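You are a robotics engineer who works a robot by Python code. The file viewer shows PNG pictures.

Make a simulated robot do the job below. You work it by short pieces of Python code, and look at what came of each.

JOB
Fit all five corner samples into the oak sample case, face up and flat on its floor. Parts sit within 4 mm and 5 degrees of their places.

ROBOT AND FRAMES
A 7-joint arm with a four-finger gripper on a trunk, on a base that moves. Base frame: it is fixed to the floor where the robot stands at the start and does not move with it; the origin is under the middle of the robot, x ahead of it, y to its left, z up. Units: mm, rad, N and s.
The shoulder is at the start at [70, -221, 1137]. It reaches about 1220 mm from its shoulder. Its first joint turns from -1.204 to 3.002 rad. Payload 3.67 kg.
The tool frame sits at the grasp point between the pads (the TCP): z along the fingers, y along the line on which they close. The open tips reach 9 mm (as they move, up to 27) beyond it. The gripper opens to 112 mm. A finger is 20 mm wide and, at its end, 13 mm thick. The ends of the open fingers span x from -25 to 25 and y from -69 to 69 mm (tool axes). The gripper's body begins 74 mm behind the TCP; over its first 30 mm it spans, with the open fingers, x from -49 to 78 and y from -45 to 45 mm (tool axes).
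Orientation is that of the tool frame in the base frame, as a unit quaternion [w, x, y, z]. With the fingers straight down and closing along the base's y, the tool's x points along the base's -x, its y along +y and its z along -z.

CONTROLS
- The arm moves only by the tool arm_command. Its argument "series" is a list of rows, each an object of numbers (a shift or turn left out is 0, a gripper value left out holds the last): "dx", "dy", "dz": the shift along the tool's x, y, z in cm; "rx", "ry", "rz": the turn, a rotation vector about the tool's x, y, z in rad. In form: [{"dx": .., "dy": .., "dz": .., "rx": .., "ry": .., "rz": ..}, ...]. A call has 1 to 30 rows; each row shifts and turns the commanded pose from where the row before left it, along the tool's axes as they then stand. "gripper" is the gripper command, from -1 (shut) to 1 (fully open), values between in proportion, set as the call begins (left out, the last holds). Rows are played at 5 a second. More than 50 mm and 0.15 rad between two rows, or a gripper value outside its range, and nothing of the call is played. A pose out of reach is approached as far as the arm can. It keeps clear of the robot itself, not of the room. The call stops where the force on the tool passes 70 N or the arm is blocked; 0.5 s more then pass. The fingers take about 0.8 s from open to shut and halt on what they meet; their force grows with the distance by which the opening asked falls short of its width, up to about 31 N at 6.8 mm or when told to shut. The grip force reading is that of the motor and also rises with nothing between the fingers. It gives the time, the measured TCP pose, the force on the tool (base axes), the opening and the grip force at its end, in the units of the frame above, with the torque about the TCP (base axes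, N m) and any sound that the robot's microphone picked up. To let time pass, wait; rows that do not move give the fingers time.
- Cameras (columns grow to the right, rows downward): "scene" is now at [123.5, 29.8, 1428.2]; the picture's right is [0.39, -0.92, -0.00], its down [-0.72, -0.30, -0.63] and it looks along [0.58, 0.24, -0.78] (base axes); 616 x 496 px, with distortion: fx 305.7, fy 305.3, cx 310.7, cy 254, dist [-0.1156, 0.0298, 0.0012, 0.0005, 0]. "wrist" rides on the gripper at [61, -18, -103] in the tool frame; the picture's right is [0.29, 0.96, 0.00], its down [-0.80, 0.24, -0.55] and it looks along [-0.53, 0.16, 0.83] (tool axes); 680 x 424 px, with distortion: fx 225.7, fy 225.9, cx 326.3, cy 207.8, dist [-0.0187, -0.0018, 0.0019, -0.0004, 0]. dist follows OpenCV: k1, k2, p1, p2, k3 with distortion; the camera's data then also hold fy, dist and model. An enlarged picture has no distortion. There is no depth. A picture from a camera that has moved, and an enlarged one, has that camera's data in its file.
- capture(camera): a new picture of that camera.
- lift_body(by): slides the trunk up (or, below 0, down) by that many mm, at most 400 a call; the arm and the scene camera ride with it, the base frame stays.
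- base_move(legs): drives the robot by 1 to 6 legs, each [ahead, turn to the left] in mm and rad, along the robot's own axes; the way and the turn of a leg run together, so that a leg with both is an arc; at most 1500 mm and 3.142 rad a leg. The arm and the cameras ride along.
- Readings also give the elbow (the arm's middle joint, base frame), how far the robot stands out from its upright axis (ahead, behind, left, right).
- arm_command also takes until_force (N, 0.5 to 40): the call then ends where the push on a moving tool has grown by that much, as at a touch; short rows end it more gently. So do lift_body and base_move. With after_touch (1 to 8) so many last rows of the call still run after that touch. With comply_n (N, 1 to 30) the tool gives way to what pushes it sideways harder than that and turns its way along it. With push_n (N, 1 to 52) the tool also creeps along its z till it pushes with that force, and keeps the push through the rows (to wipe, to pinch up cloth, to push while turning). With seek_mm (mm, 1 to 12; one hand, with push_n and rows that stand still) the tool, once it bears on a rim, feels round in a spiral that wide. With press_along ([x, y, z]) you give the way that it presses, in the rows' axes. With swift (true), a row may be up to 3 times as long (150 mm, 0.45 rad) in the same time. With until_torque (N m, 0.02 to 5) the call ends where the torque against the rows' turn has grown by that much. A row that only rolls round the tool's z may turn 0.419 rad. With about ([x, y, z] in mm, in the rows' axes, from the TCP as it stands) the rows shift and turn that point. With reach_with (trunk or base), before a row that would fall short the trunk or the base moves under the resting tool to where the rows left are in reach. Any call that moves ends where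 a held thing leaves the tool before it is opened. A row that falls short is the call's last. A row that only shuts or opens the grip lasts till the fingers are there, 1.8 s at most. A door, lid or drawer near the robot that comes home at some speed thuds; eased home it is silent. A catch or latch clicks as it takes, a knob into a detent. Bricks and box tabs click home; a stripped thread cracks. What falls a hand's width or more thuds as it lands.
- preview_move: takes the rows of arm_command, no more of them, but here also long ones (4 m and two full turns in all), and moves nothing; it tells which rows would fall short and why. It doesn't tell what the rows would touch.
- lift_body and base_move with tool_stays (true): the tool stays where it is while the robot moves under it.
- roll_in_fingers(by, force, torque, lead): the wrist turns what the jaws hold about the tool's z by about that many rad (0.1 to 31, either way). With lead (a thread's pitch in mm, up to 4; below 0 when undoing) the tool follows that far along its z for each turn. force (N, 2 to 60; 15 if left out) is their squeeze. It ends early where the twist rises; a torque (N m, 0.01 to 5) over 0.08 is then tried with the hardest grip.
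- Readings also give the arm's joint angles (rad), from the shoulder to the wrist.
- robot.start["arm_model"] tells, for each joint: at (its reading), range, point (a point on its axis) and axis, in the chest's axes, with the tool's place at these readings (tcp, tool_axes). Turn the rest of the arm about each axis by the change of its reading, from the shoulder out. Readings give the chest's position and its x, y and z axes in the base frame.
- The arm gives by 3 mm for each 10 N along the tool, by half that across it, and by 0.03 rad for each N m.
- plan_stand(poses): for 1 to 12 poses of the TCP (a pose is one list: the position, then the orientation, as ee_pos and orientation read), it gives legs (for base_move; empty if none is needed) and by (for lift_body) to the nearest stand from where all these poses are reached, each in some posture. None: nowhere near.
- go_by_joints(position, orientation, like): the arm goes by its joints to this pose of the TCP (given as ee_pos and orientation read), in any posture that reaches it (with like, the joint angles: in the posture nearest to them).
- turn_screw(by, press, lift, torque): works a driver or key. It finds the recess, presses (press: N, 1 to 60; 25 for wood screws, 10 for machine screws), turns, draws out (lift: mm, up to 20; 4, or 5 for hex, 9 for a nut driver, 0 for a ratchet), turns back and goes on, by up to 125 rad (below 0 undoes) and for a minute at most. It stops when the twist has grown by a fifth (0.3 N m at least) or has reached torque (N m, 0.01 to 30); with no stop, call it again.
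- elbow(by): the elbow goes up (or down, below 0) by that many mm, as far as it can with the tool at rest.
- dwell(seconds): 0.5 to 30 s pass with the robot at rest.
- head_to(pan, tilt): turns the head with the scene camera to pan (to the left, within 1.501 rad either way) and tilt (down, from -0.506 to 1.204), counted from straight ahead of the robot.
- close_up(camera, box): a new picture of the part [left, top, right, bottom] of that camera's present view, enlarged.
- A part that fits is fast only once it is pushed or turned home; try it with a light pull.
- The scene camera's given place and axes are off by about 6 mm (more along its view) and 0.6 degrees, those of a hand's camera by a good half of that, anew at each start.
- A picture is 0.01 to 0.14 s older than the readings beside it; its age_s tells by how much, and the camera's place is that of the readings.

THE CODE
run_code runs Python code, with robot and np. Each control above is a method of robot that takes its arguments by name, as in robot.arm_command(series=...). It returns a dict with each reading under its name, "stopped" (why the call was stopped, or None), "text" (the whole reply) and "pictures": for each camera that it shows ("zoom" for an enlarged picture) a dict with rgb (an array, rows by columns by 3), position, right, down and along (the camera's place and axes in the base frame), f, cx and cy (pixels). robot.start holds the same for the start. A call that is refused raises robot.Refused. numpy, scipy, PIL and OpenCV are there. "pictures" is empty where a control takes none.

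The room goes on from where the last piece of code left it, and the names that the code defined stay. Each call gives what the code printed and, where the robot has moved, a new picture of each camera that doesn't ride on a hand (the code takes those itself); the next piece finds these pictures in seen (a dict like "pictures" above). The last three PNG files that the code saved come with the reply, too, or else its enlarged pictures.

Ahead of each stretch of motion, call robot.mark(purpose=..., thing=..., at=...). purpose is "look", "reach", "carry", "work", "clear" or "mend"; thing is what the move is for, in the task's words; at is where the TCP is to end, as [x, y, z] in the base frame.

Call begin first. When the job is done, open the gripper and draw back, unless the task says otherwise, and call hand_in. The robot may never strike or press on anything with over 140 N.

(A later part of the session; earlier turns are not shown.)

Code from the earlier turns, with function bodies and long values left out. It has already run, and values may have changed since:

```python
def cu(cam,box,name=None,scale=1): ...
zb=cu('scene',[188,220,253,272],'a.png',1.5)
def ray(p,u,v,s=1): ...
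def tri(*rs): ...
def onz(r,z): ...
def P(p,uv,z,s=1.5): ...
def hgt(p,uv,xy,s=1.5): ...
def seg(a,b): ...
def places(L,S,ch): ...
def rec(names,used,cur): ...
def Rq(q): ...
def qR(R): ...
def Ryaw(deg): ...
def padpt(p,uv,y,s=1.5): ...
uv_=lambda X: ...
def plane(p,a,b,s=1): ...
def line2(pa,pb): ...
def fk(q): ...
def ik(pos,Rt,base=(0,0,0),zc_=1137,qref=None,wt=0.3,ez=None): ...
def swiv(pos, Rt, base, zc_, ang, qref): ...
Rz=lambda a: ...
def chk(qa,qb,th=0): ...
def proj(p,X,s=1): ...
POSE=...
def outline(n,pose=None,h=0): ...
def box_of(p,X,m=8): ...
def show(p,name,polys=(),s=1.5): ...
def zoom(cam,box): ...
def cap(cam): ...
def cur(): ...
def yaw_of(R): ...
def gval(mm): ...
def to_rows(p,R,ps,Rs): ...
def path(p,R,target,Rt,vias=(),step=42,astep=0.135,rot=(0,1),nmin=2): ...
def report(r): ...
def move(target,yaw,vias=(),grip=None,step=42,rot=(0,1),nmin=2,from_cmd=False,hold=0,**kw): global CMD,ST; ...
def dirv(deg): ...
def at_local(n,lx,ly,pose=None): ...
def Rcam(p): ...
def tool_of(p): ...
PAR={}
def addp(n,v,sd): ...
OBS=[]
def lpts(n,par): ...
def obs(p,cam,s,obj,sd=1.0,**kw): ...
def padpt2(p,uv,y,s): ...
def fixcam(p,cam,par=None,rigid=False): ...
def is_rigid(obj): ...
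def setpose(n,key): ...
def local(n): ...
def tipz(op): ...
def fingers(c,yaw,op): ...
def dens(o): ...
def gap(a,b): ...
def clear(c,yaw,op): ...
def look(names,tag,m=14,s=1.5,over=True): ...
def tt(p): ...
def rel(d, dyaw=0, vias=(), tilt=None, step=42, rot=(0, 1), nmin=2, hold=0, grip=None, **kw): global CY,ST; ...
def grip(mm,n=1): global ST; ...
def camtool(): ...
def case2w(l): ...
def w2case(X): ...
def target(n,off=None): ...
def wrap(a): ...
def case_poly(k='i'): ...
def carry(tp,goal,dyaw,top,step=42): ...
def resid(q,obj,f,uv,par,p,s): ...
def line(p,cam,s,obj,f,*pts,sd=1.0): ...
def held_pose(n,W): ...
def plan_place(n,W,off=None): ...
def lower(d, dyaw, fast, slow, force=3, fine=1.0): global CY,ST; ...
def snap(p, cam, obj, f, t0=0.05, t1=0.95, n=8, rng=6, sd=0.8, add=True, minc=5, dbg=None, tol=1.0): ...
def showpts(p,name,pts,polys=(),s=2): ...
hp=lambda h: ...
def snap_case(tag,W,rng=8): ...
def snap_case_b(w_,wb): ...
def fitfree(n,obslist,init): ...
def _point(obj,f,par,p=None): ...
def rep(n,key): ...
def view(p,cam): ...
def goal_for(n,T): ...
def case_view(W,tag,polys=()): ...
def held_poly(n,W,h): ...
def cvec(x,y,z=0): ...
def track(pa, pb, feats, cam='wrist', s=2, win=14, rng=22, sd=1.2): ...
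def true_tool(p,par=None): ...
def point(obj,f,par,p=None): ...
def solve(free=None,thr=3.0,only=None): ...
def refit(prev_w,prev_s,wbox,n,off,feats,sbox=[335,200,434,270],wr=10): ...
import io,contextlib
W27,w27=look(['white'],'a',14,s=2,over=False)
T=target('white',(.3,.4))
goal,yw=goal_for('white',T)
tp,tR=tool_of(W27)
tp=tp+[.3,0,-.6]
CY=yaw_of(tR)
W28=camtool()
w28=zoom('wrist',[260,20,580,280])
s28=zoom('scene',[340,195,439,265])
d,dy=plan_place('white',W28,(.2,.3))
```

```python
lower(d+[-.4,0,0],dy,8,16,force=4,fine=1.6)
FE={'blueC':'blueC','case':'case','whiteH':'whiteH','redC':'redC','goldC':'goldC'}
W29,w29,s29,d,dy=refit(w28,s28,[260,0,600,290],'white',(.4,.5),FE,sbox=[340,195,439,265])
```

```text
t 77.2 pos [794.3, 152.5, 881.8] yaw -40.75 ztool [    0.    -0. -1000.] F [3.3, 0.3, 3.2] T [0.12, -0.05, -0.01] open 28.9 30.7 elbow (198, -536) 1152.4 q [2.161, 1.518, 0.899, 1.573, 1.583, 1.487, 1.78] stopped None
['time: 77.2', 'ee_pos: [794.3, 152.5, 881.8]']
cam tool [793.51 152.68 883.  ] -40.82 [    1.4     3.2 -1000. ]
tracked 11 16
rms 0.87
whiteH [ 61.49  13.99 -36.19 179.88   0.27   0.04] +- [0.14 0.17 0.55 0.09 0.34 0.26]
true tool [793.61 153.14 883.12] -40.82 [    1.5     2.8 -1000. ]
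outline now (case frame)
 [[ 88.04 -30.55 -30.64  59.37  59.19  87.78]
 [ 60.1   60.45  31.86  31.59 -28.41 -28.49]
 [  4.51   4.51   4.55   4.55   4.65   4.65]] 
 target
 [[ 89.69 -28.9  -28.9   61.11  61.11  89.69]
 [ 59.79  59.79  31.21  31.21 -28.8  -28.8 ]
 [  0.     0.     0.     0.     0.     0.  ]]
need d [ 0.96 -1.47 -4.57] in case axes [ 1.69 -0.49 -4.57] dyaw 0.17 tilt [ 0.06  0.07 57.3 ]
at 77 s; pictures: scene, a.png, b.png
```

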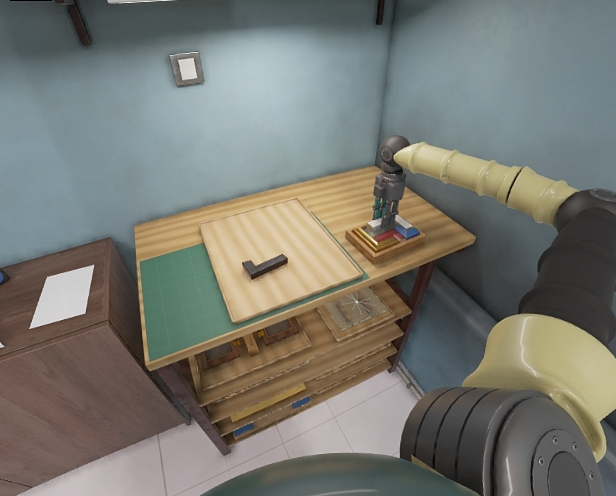

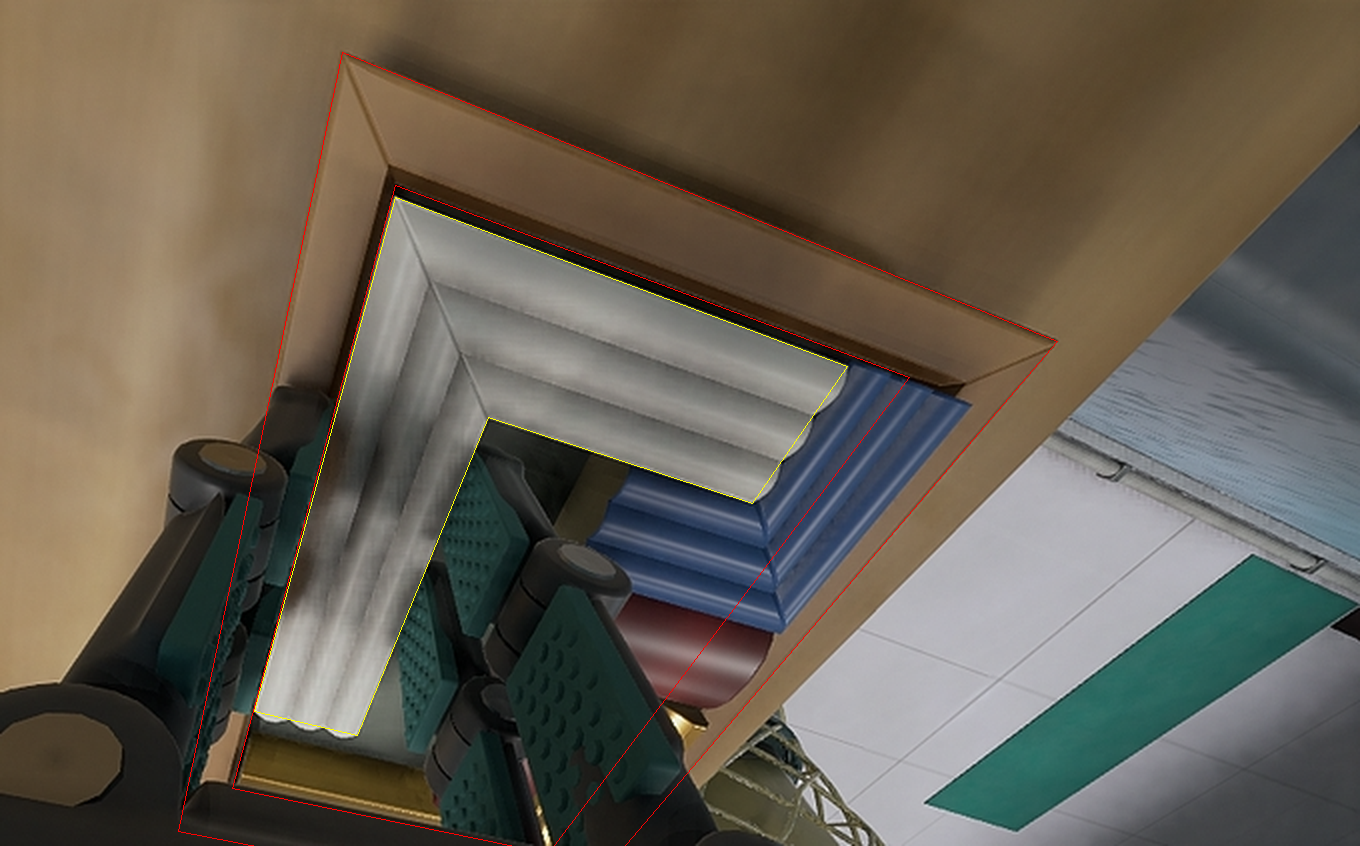

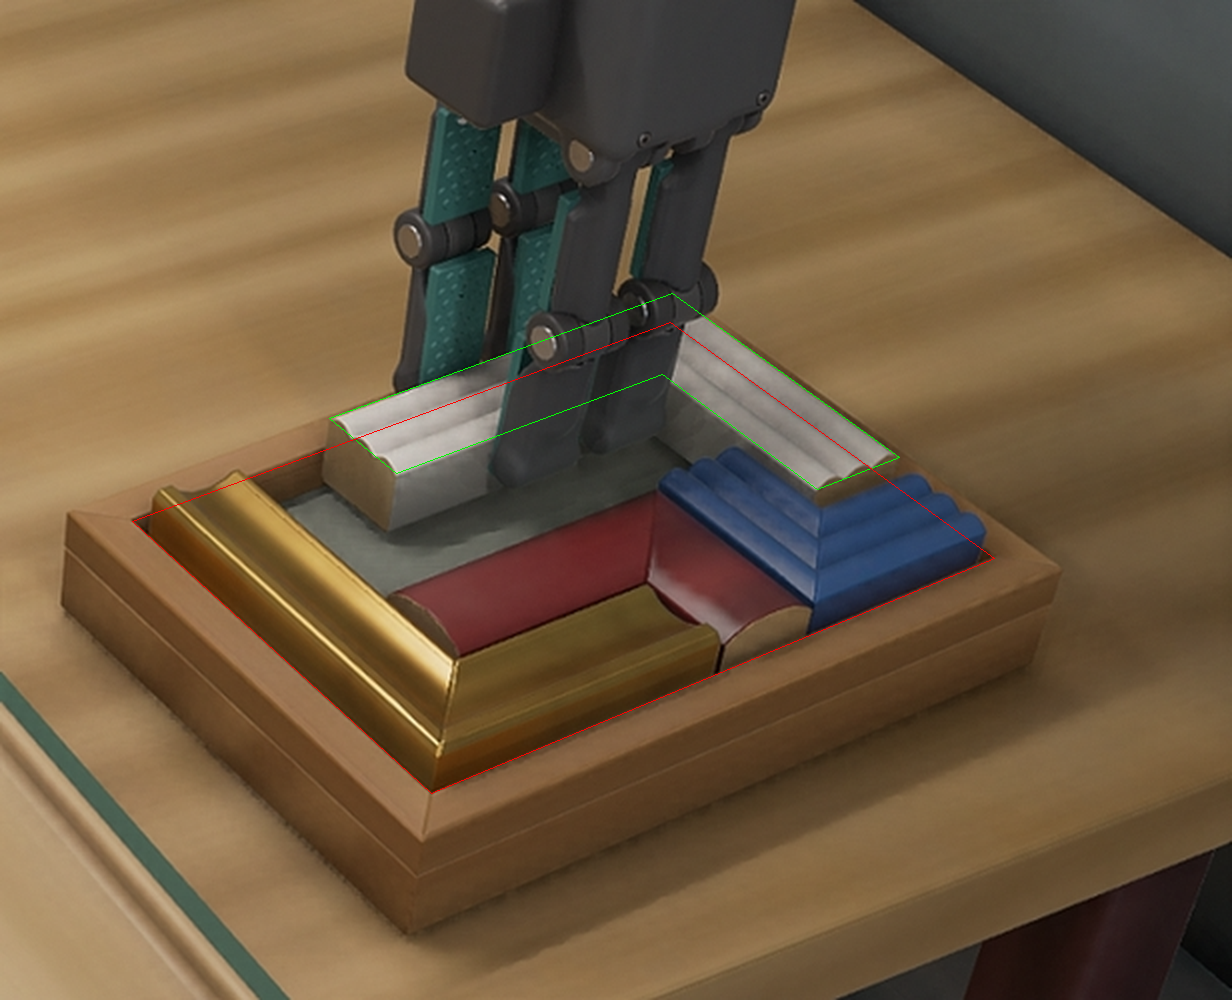

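```python
rel(cvec(1.8,-0.1,0.8),0.1)
W30,w30,s30,d,dy=refit(w29,s29,[260,0,600,290],'white',(.5,.7),FE,sbox=[340,195,439,265])
```

```text
2 rows; d [ 1.3 -1.3  0.8] 0.1
t 77.7 pos [794.5, 152.5, 881.8] yaw -40.75 ztool [    0.    -0. -1000.] F [0.3, -1.0, 2.7] T [0.08, 0.01, 0.03] open 28.9 30.2 elbow (198, -536) 1152.4 q [2.159, 1.517, 0.897, 1.566, 1.587, 1.485, 1.773] stopped None
cam tool [793.72 152.67 883.03] -40.79 [    0.6     2.4 -1000. ]
tracked 11 16
rms 0.85
whiteH [ 61.49  13.98 -36.21 179.88   0.26   0.05] +- [0.12 0.15 0.52 0.08 0.32 0.24]
true tool [793.61 153.16 882.75] -40.8 [    0.7     2.3 -1000. ]
outline now (case frame)
 [[ 88.01 -30.58 -30.66  59.34  59.18  87.77]
 [ 60.08  60.4   31.81  31.57 -28.44 -28.51]
 [  4.08   4.09   4.16   4.15   4.3    4.29]] 
 target
 [[ 89.79 -28.8  -28.8   61.21  61.21  89.79]
 [ 59.99  59.99  31.41  31.41 -28.6  -28.6 ]
 [  0.     0.     0.     0.     0.     0.  ]]
need d [ 1.21 -1.38 -4.18] in case axes [ 1.82 -0.25 -4.18] dyaw 0.16 tilt [ 0.09  0.1  57.3 ]
at 78 s; pictures: scene, a.png, b.png
```

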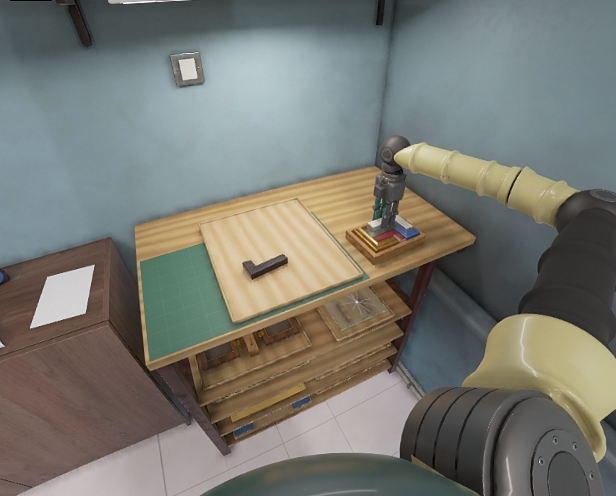

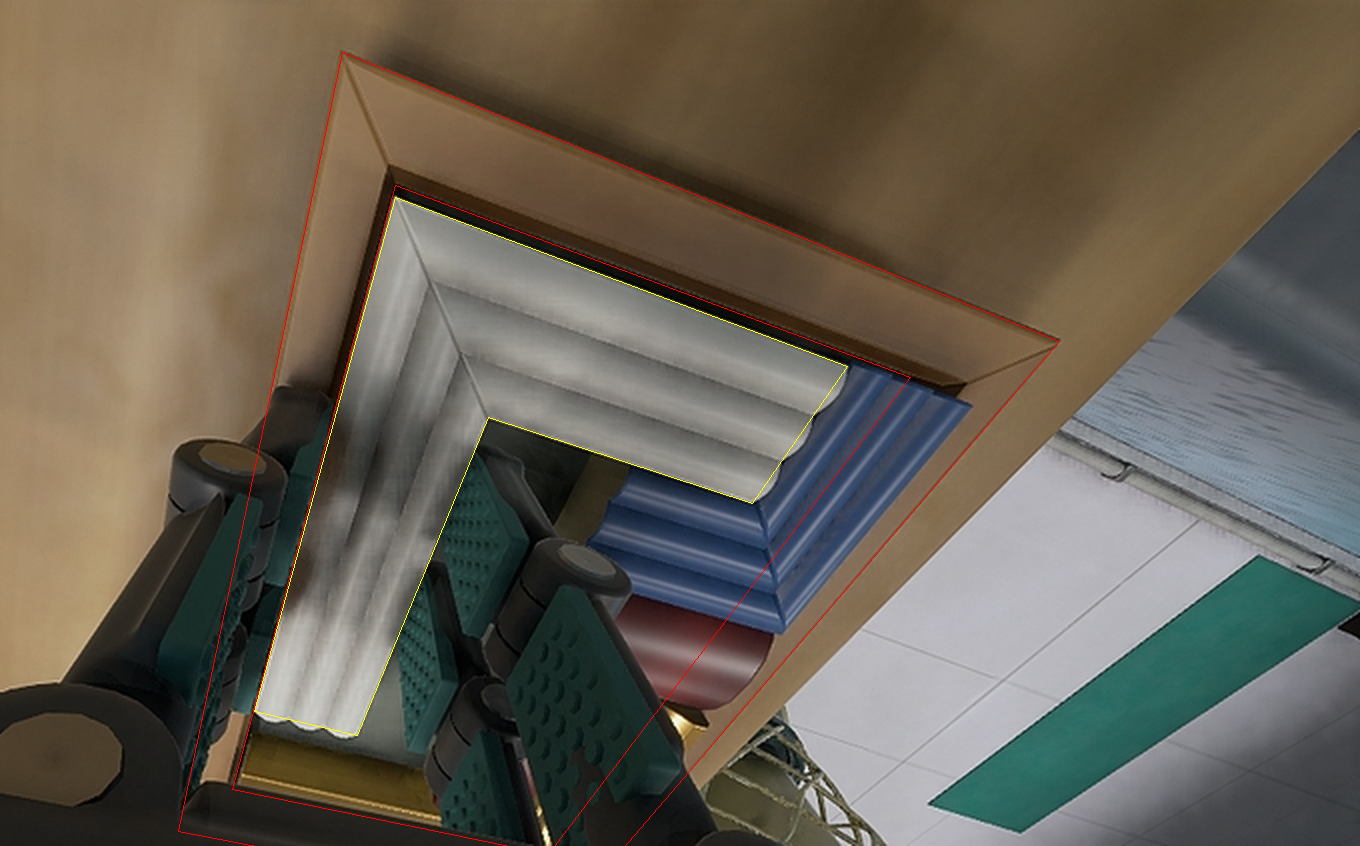

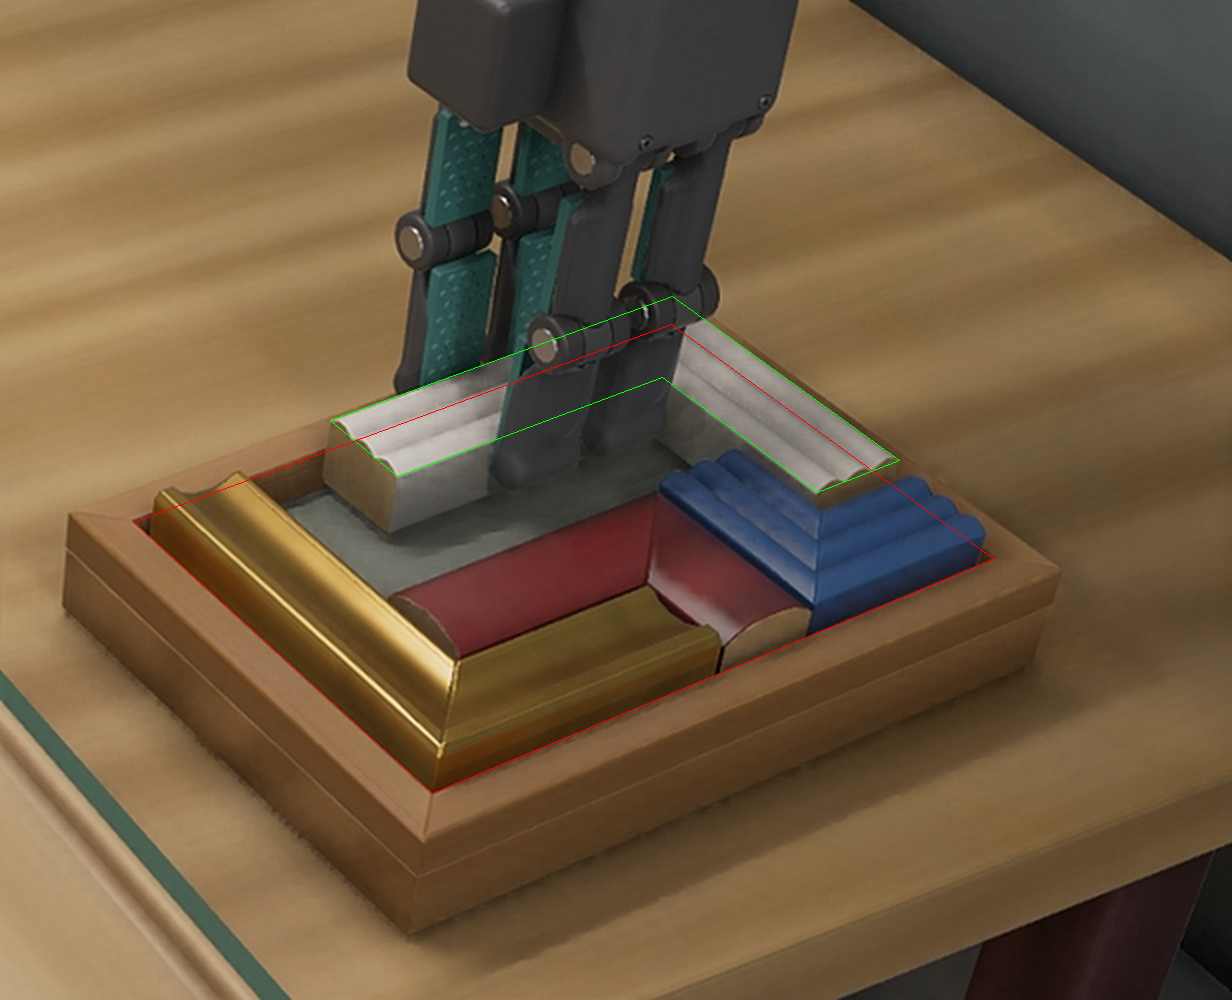

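```python
rel(cvec(1.7,0,2.0),0.1,vias=[[0,0,2.0]])
W31,w31,s31,d,dy=refit(w30,s30,[260,0,600,290],'white',(.5,.7),FE,sbox=[340,195,439,265])
```

```text
2 rows; d [ 1.3 -1.1  2. ] 0.1
t 78.5 pos [797.4, 151.1, 882.7] yaw -40.75 ztool [   -4.4    -0.5 -1000. ] F [-0.8, 2.3, 1.0] T [0.06, 0.0, -0.05] open 28.9 30.5 elbow (198, -536) 1152.4 q [2.161, 1.517, 0.897, 1.555, 1.592, 1.487, 1.763] stopped None
cam tool [795.99 150.59 883.24] -40.72 [   -1.3    -1.6 -1000. ]
tracked 11 16
rms 0.86
whiteH [ 61.49  13.97 -36.24 179.88   0.26   0.04] +- [0.11 0.14 0.49 0.07 0.3  0.23]
true tool [795.49 151.68 883.78] -40.72 [   -1.6    -1.4 -1000. ]
outline now (case frame)
 [[ 90.4  -28.2  -28.23  61.77  61.7   90.29]
 [ 60.11  60.26  31.67  31.56 -28.44 -28.48]
 [  5.07   5.03   5.21   5.25   5.64   5.65]] 
 target
 [[ 89.79 -28.8  -28.8   61.21  61.21  89.79]
 [ 59.99  59.99  31.41  31.41 -28.6  -28.6 ]
 [  0.     0.     0.     0.     0.     0.  ]]
need d [-0.57  0.23 -5.31] in case axes [-0.59 -0.2  -5.31] dyaw 0.07 tilt [ 0.23  0.3  57.3 ]
at 79 s; pictures: scene, a.png, b.png
```

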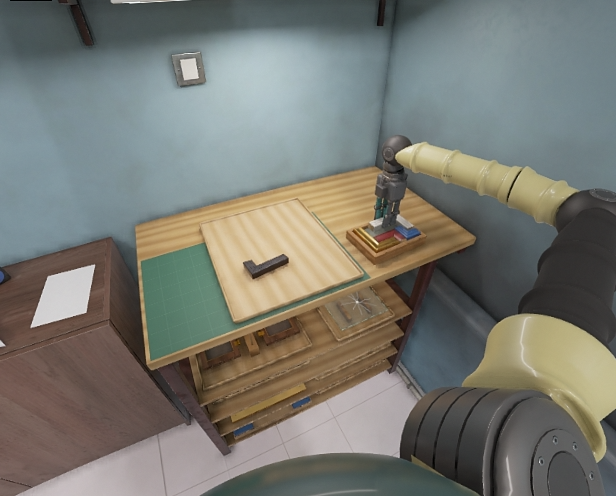

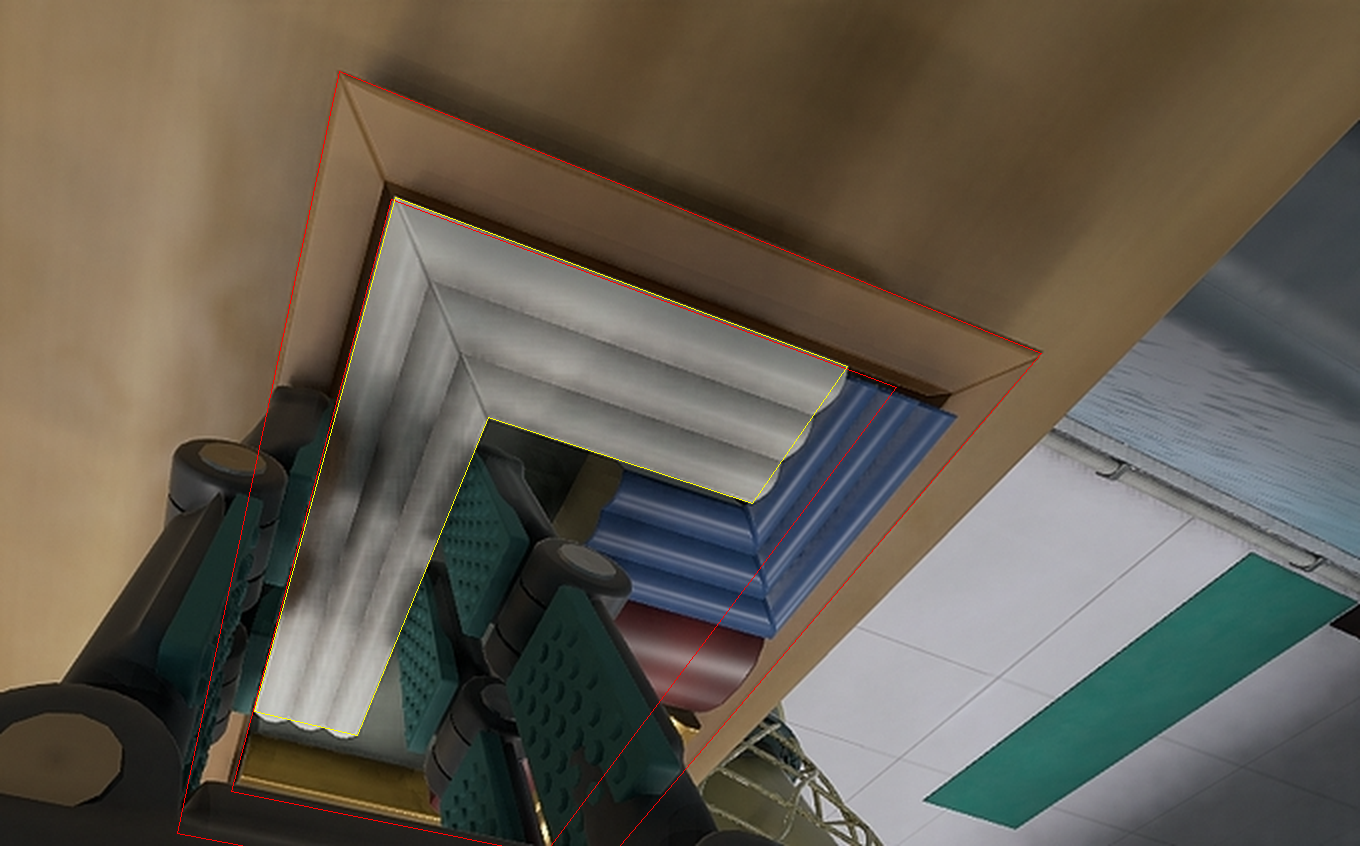

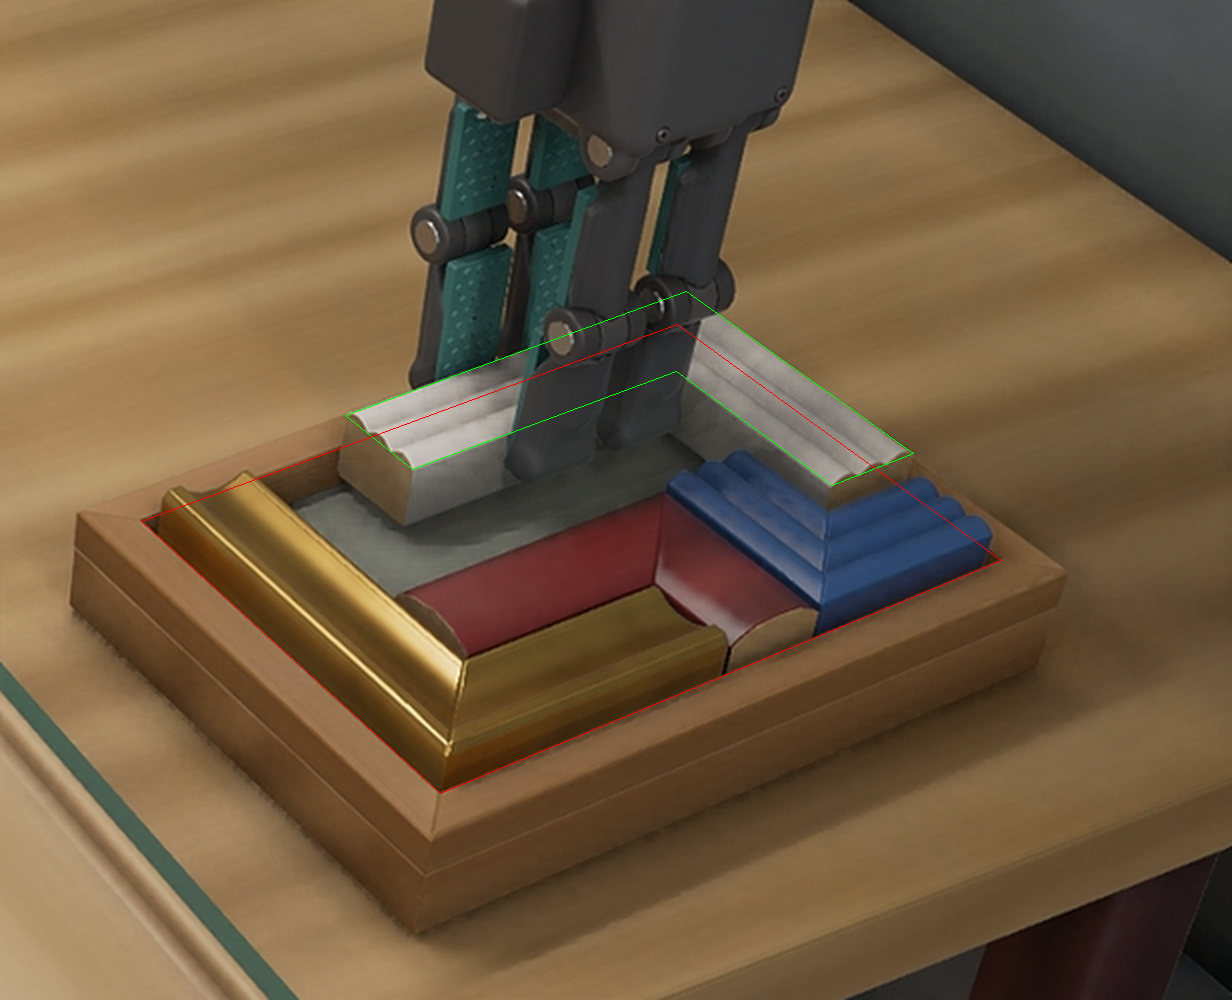

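```python
robot.mark(purpose='clear',thing='white corner sample',at=[795.5,151.7,925])
grip(42,1)
W32=camtool(); w32=zoom('wrist',[260,0,600,290]); show(w32,'a.png',s=2); s32=zoom('scene',[340,195,439,265])
T=target('white'); addp('whiteC',[T[0],T[1],T[3]],10)
with contextlib.redirect_stdout(io.StringIO()):
    track(w31,w32,{'blueC':'blueC','case':'case','whiteH':'whiteC'},win=7,rng=14); track(s31,s32,{'blueC':'blueC','case':'case','goldC':'goldC'},cam='scene',win=6,rng=8)
solve(free=['whiteC',view(W32,'wrist'),view(s32,'scene')]); rep('white','whiteC')
setpose('black','black0'); tp,tR=tt(W32); CY=yaw_of(tR)
g=at_local('black',60,14.3); yw=POSE['black'][3]; print(g,yw,clear(g,yw,50))
robot.mark(purpose='reach',thing='black corner sample',at=[g[0],g[1],865])
g[2]=886; d=g-tp; top=935
rel(d,wrap(yw-CY),vias=[[0,0,top-tp[2]]]*2+[[d[0],d[1],top-tp[2]]]*2,rot=(0.1,0.88),grip=gval(50))
W33,w33=look(['black'],'b',14,s=2,over=False)
s33=zoom('scene',[340,195,439,265]); show(s33,'c.png',s=2)
```

```text
t 79.8 pos [799.4, 148.8, 881.0] yaw -40.24 ztool [   -1.9     0.7 -1000. ] F [0.7, 0.1, 0.5] T [0.02, 0.01, -0.05] open 42.1 0.2 elbow (193, -533) 1152.2 q [2.162, 1.518, 0.899, 1.562, 1.587, 1.491, 1.759] stopped None
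mean force [-0.05, 0.35, 0.21]
cam tool [797.36 149.53 882.34] -40.29 [   -0.6     0.1 -1000. ]
rms 0.81
whiteC [850.5  122.4  139.65] +- [0.27 0.32 0.2 ]
white case frame
 [[ 89.72 -28.88 -28.67  61.33  61.77  90.36]
 [ 59.91  59.05  30.46  31.11 -28.89 -28.68]] 
 off nominal [0.71 0.26 0.  ] ang 0.42
true tool [796.81 150.31 883.17] -40.27 [   -1.     -0.1 -1000. ]
[496.5  432.26 826.5 ] -35.49801049888247 {'white': 323.7, 'gold': 263.1, 'black': 6.4, 'red': 295.1, 'blue': 383.5}
13 rows; d [-300.3  281.9    2.8] 4.78
t 83.6 pos [499.4, 431.1, 885.1] yaw -36.00 ztool [    3.8    -1.2 -1000. ] F [-0.2, -0.4, -0.2] T [0.02, -0.02, 0.0] open 49.9 0.1 elbow (369, -410) 1239.7 q [2.032, 1.063, 0.925, 1.901, 1.702, 1.281, 2.398] stopped None
cam tool [498.47 431.56 885.52] -35.94 [    5.1     1.3 -1000. ]
at 84 s; pictures: scene, a.png, b.png, c.png
```

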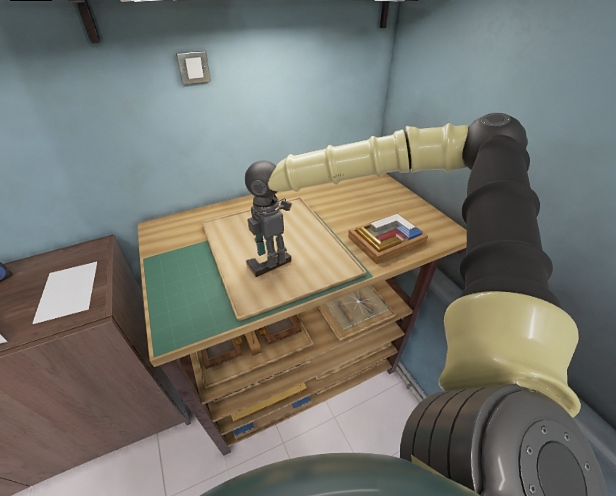

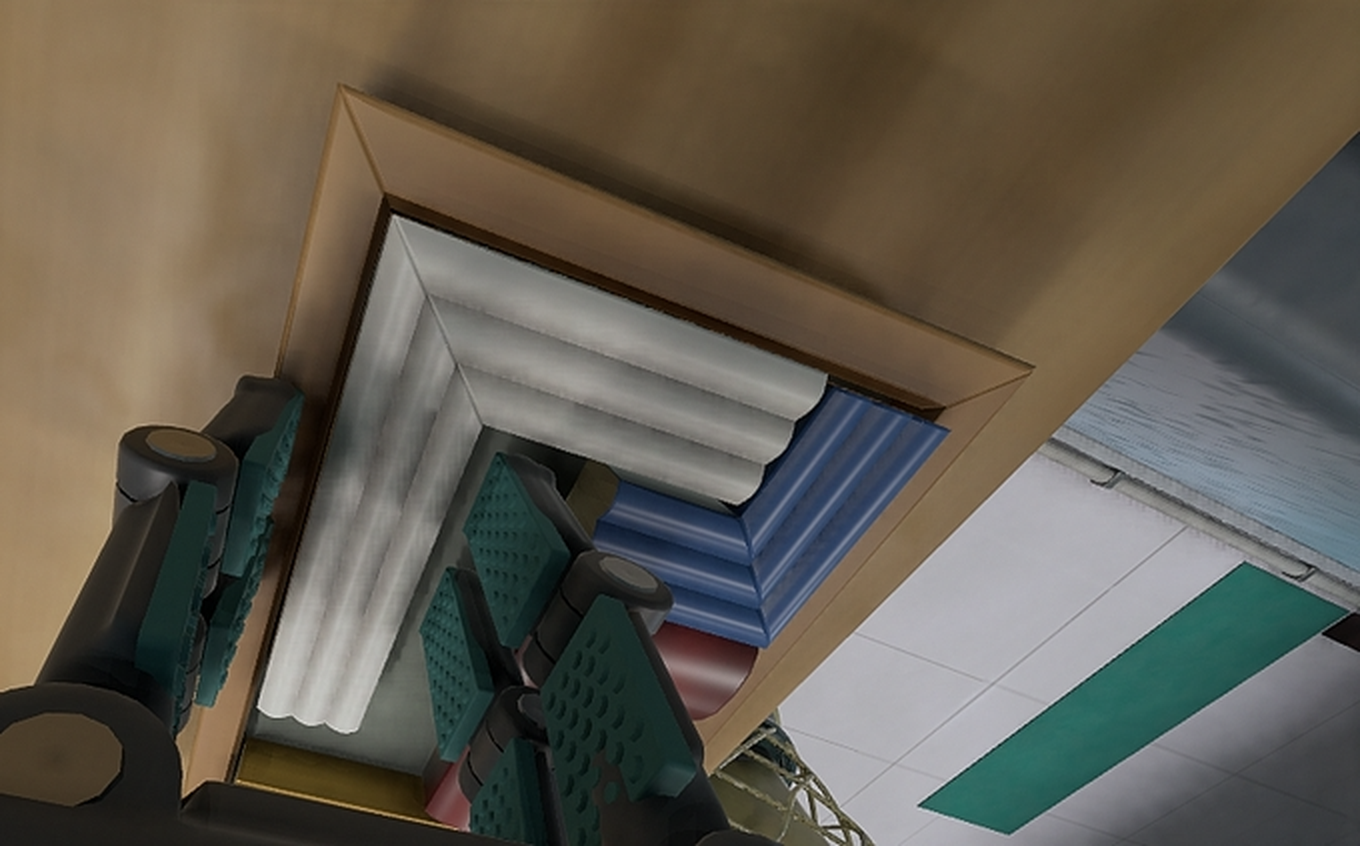

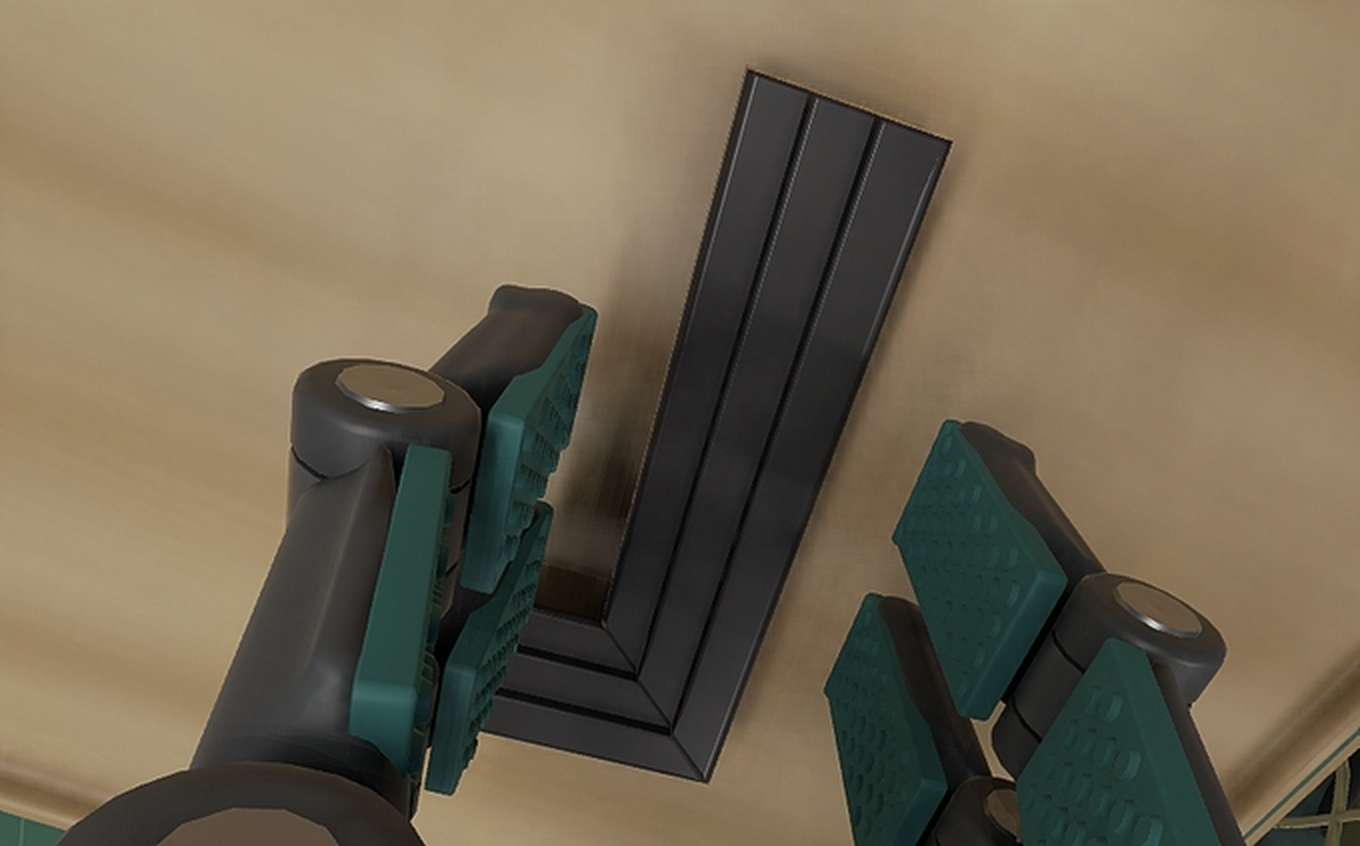

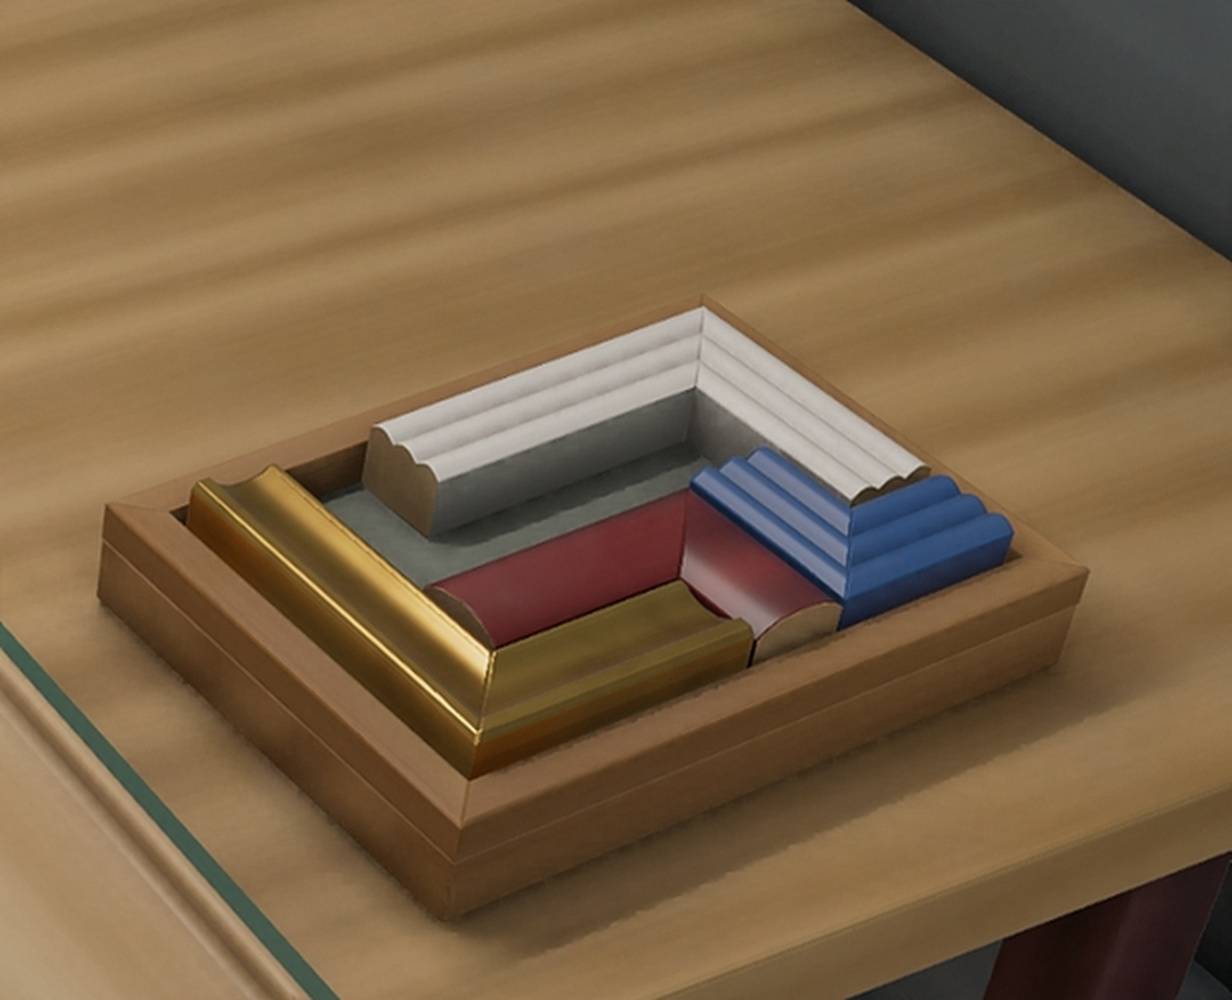

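```python
obs(w33,'wrist',2,'black0',1.2,_1t=(952,141),_2t=(748,69),_0t=(709,783),_3t=(603,626),_3b=(611,578))
obs(zb,'scene',1.5,'black0',1.5,_3t=(300,379),_2t=(760,191),_4t=(246,276))
obs(s33,'scene',2,'whiteC',1.3,_1b=(362,484),_2b=(430,537),_2t=(438,481),_1t=(371,430),_3t=(694,387),_0t=(703,307),_5t=(931,470),_4t=(851,500))
obs(s33,'scene',2,'case',1.3,_0o=(460,825),_1o=(1091,569),_2o=(703,294),_3o=(106,503),_0i=(469,778),_3i=(171,510),_0b=(447,920),_3b=(97,596),_1b=(1058,662))
obs(s33,'scene',2,'goldC',1.3,_0t=(477,744),_5t=(753,635),_1t=(191,491)); obs(s33,'scene',2,'redC',1.3,_5t=(842,605)); obs(s33,'scene',2,'blueC',1.3,_1t=(1013,531),_5t=(690,486))
solve(only=['black0','h_black','tray','case','cdim','wc'])
for n in('blue','red','gold','white'): rep(n,n+'C')
zk2=zoom('scene',[240,245,298,282]); show(zk2,'a.png',s=2)
```

```text
rms 0.75
  off scene red0 3t [538. 390.] [ 3.84 -3.2 ]
  off scene blueC 1t [919. 589.] [ 1.9  -7.29]
  off scene case 0b [421. 866.] [-5.89  0.04]
  off wrist goldH 2b [523.52 245.88] [-3.29 -5.79]
  off scene blueC 5t [690. 486.] [-0.79 -7.1 ]
tray [826.37] +- [0.41]
wc [28.56 30.01] +- [0.04 0.02]
case [743.38 135.45 842.3  -40.81] +- [0.2  0.19 0.4  0.05]
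cdim [180.09 120.47  14.09  10.55  21.12   2.07   8.66] +- [0.23 0.2  0.08 0.11 0.15 0.09 0.13]
h_black [19.64 16.1 ] +- [0.33 0.39]
black0 [439.24 455.28 -35.47] +- [0.34 0.38 0.12]
blue case frame
 [[ 30.19  88.77  88.69  58.68  58.6   30.04]
 [-59.71 -59.56 -31.   -31.08  -1.06  -1.13]] 
 off nominal [-0.6  -0.36  0.  ] ang 0.14
red case frame
 [[ 30.   -58.59 -58.51   1.51   1.6   30.16]
 [ -0.77  -1.01 -29.58 -29.41 -59.43 -59.35]] 
 off nominal [ 0.8  -0.16  0.  ] ang 0.16
gold case frame
 [[-89.32 -89.2  -60.63 -60.72  -0.7   -0.72]
 [-59.96  58.65  58.62 -31.42 -31.48 -60.05]] 
 off nominal [ 0.01 -0.72  0.  ] ang -0.06
white case frame
 [[ 89.56 -29.04 -28.79  61.25  61.77  90.33]
 [ 60.06  59.03  30.47  31.25 -28.78 -28.53]] 
 off nominal [0.62 0.35 0.  ] ang 0.5
at 84 s; pictures: a.png
```

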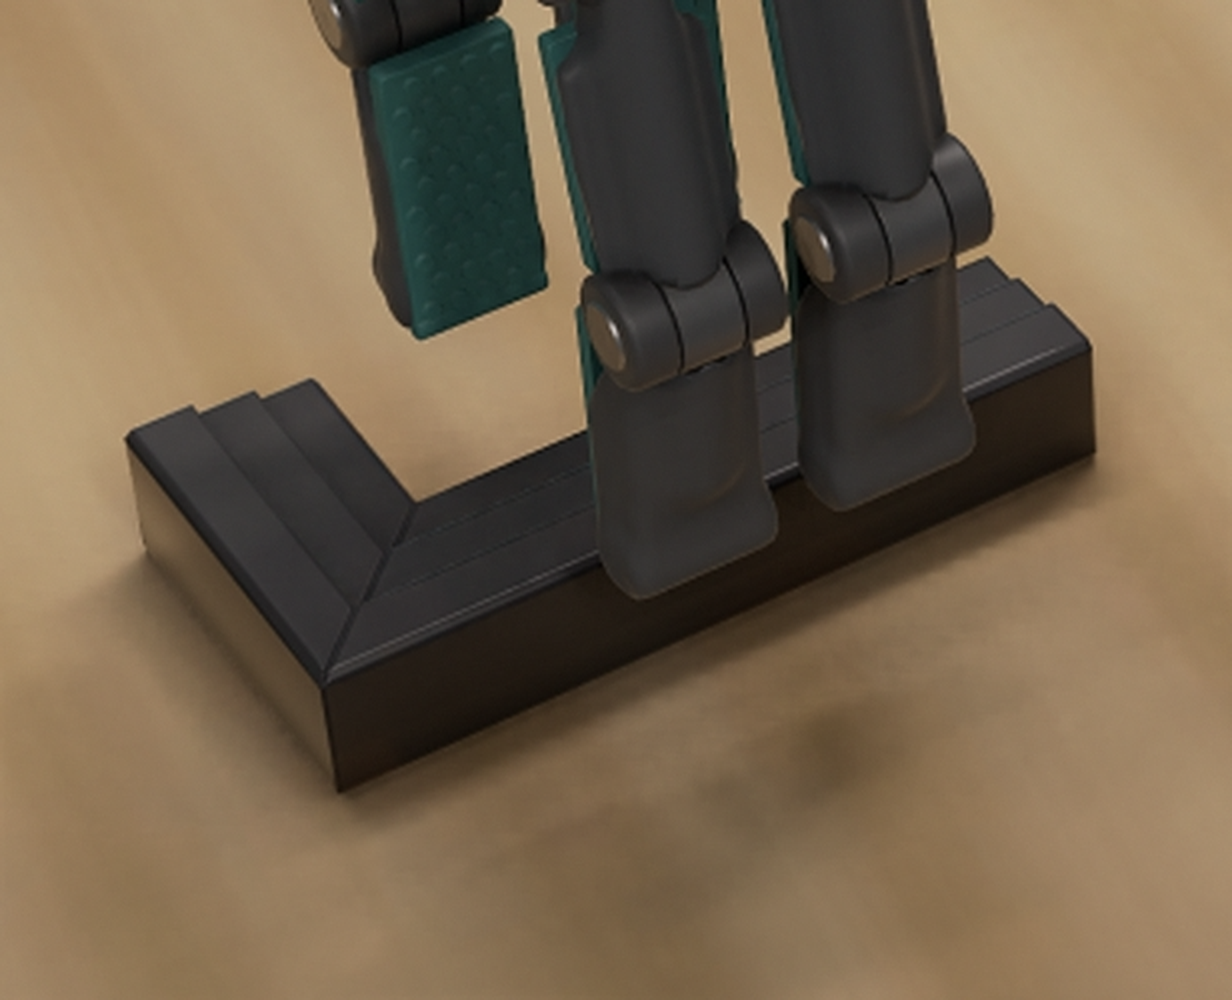

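```python
setpose('black','black0'); tp,tR=tt(W33); g=at_local('black',58,14.3); g[2]=PAR['tray'][0]+10.8+27
CY=yaw_of(tR); dy=wrap(POSE['black'][3]-CY)
rel(g-tp+[-.7,0,0],dy,vias=[np.r_[(g-tp)[:2],-5]],step=10)
print('want',g); W34,w34=look(['black'],'a',14,s=2)
track(w33,w34,{'black0':'black0'},win=7,rng=10); solve(free=[view(W34,'wrist')]); tp,tR=tt(W34)
print('tips above bottom when shut',tp[2]-27-PAR['tray'][0])
```

```text
true tool [498.59 431.31 885.62] -35.94 [    5.      1.2 -1000. ]
4 rows; d [ -4.5   2.  -21.5] 0.47
t 85.4 pos [495.7, 434.3, 863.6] yaw -35.38 ztool [    3.1     3.2 -1000. ] F [0.1, 0.3, -0.6] T [0.0, -0.01, -0.04] open 49.9 0.0 elbow (380, -404) 1233.9 q [2.004, 1.049, 0.913, 1.897, 1.684, 1.244, 2.402] stopped None
want [494.77 433.27 864.17]
cam tool [494.82 435.21 864.11] -35.47 [    3.3     0.7 -1000. ]
black0 1t 0.97 [-5.4  0.8]
black0 2t 0.97 [-5.2  1.2]
black0 0t 0.97 [-3.4 -0. ]
black0 3t 0.97 [-3.6 -0. ]
black0 3b 0.89 [-2.9 -0.1]
rms 0.75
true tool [494.63 433.95 864.36] -35.46 [    3.1     0.3 -1000. ]
tips above bottom when shut 10.985683847106316
at 85 s; pictures: scene, a.png
```

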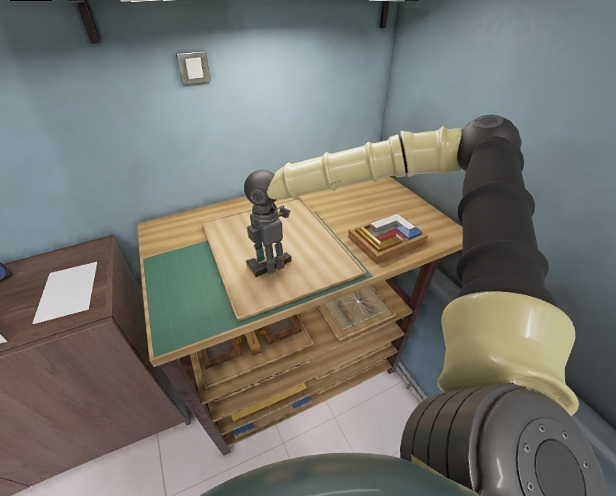

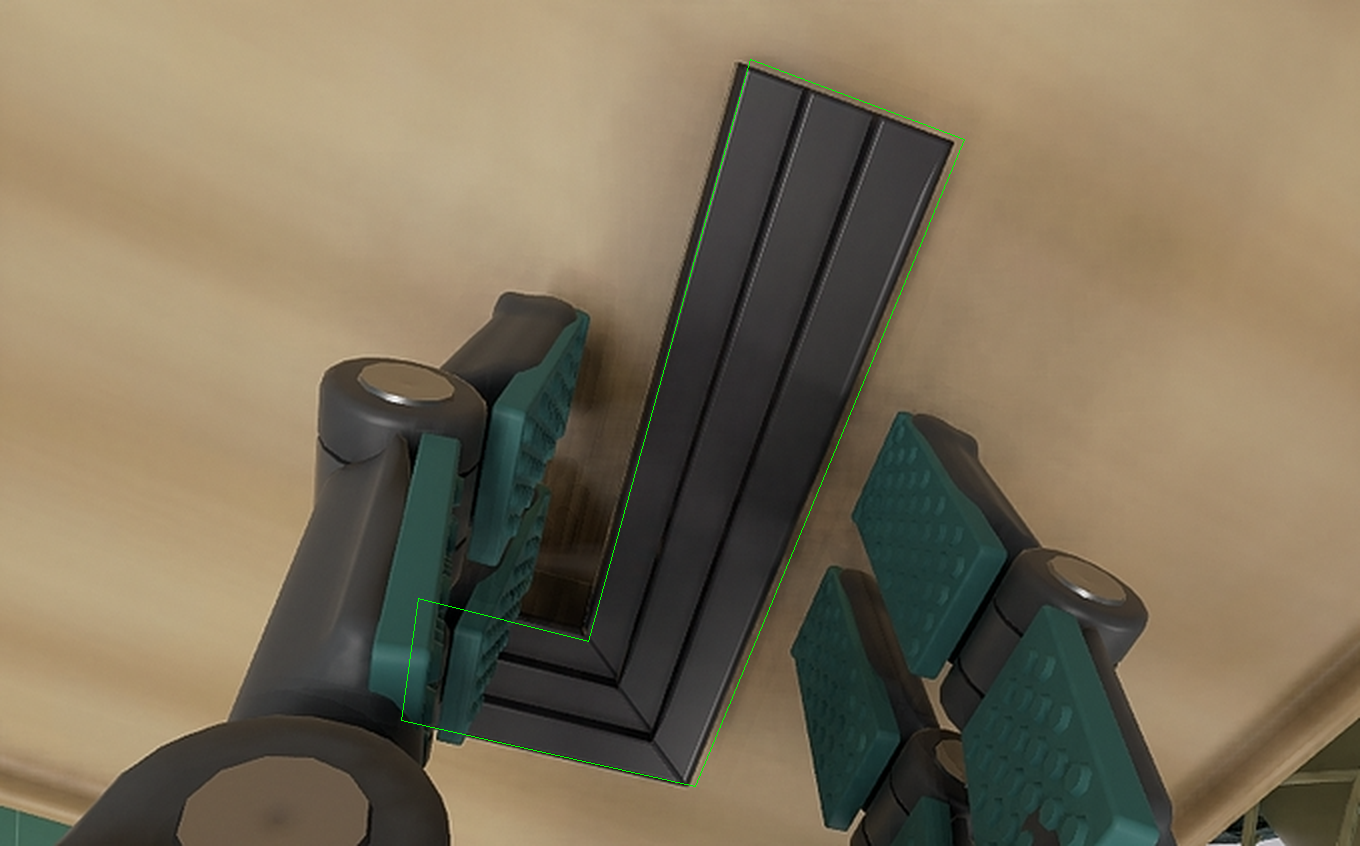

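```python
grip(20,1)
W35,w35=look(['black'],'a',14,s=2,over=False)
```

```text
t 86.2 pos [494.9, 435.6, 864.4] yaw -35.53 ztool [    2.5     1.3 -1000. ] F [0.3, -0.2, 0.9] T [0.03, -0.04, 0.0] open 29.0 24.6 elbow (378, -406) 1235.4 q [2.004, 1.049, 0.913, 1.895, 1.686, 1.246, 2.4] stopped None
mean force [0.0, -0.34, 0.09]
cam tool [494.85 435.1  863.55] -35.51 [    2.5     0.2 -1000. ]
at 86 s; pictures: scene, a.png
```

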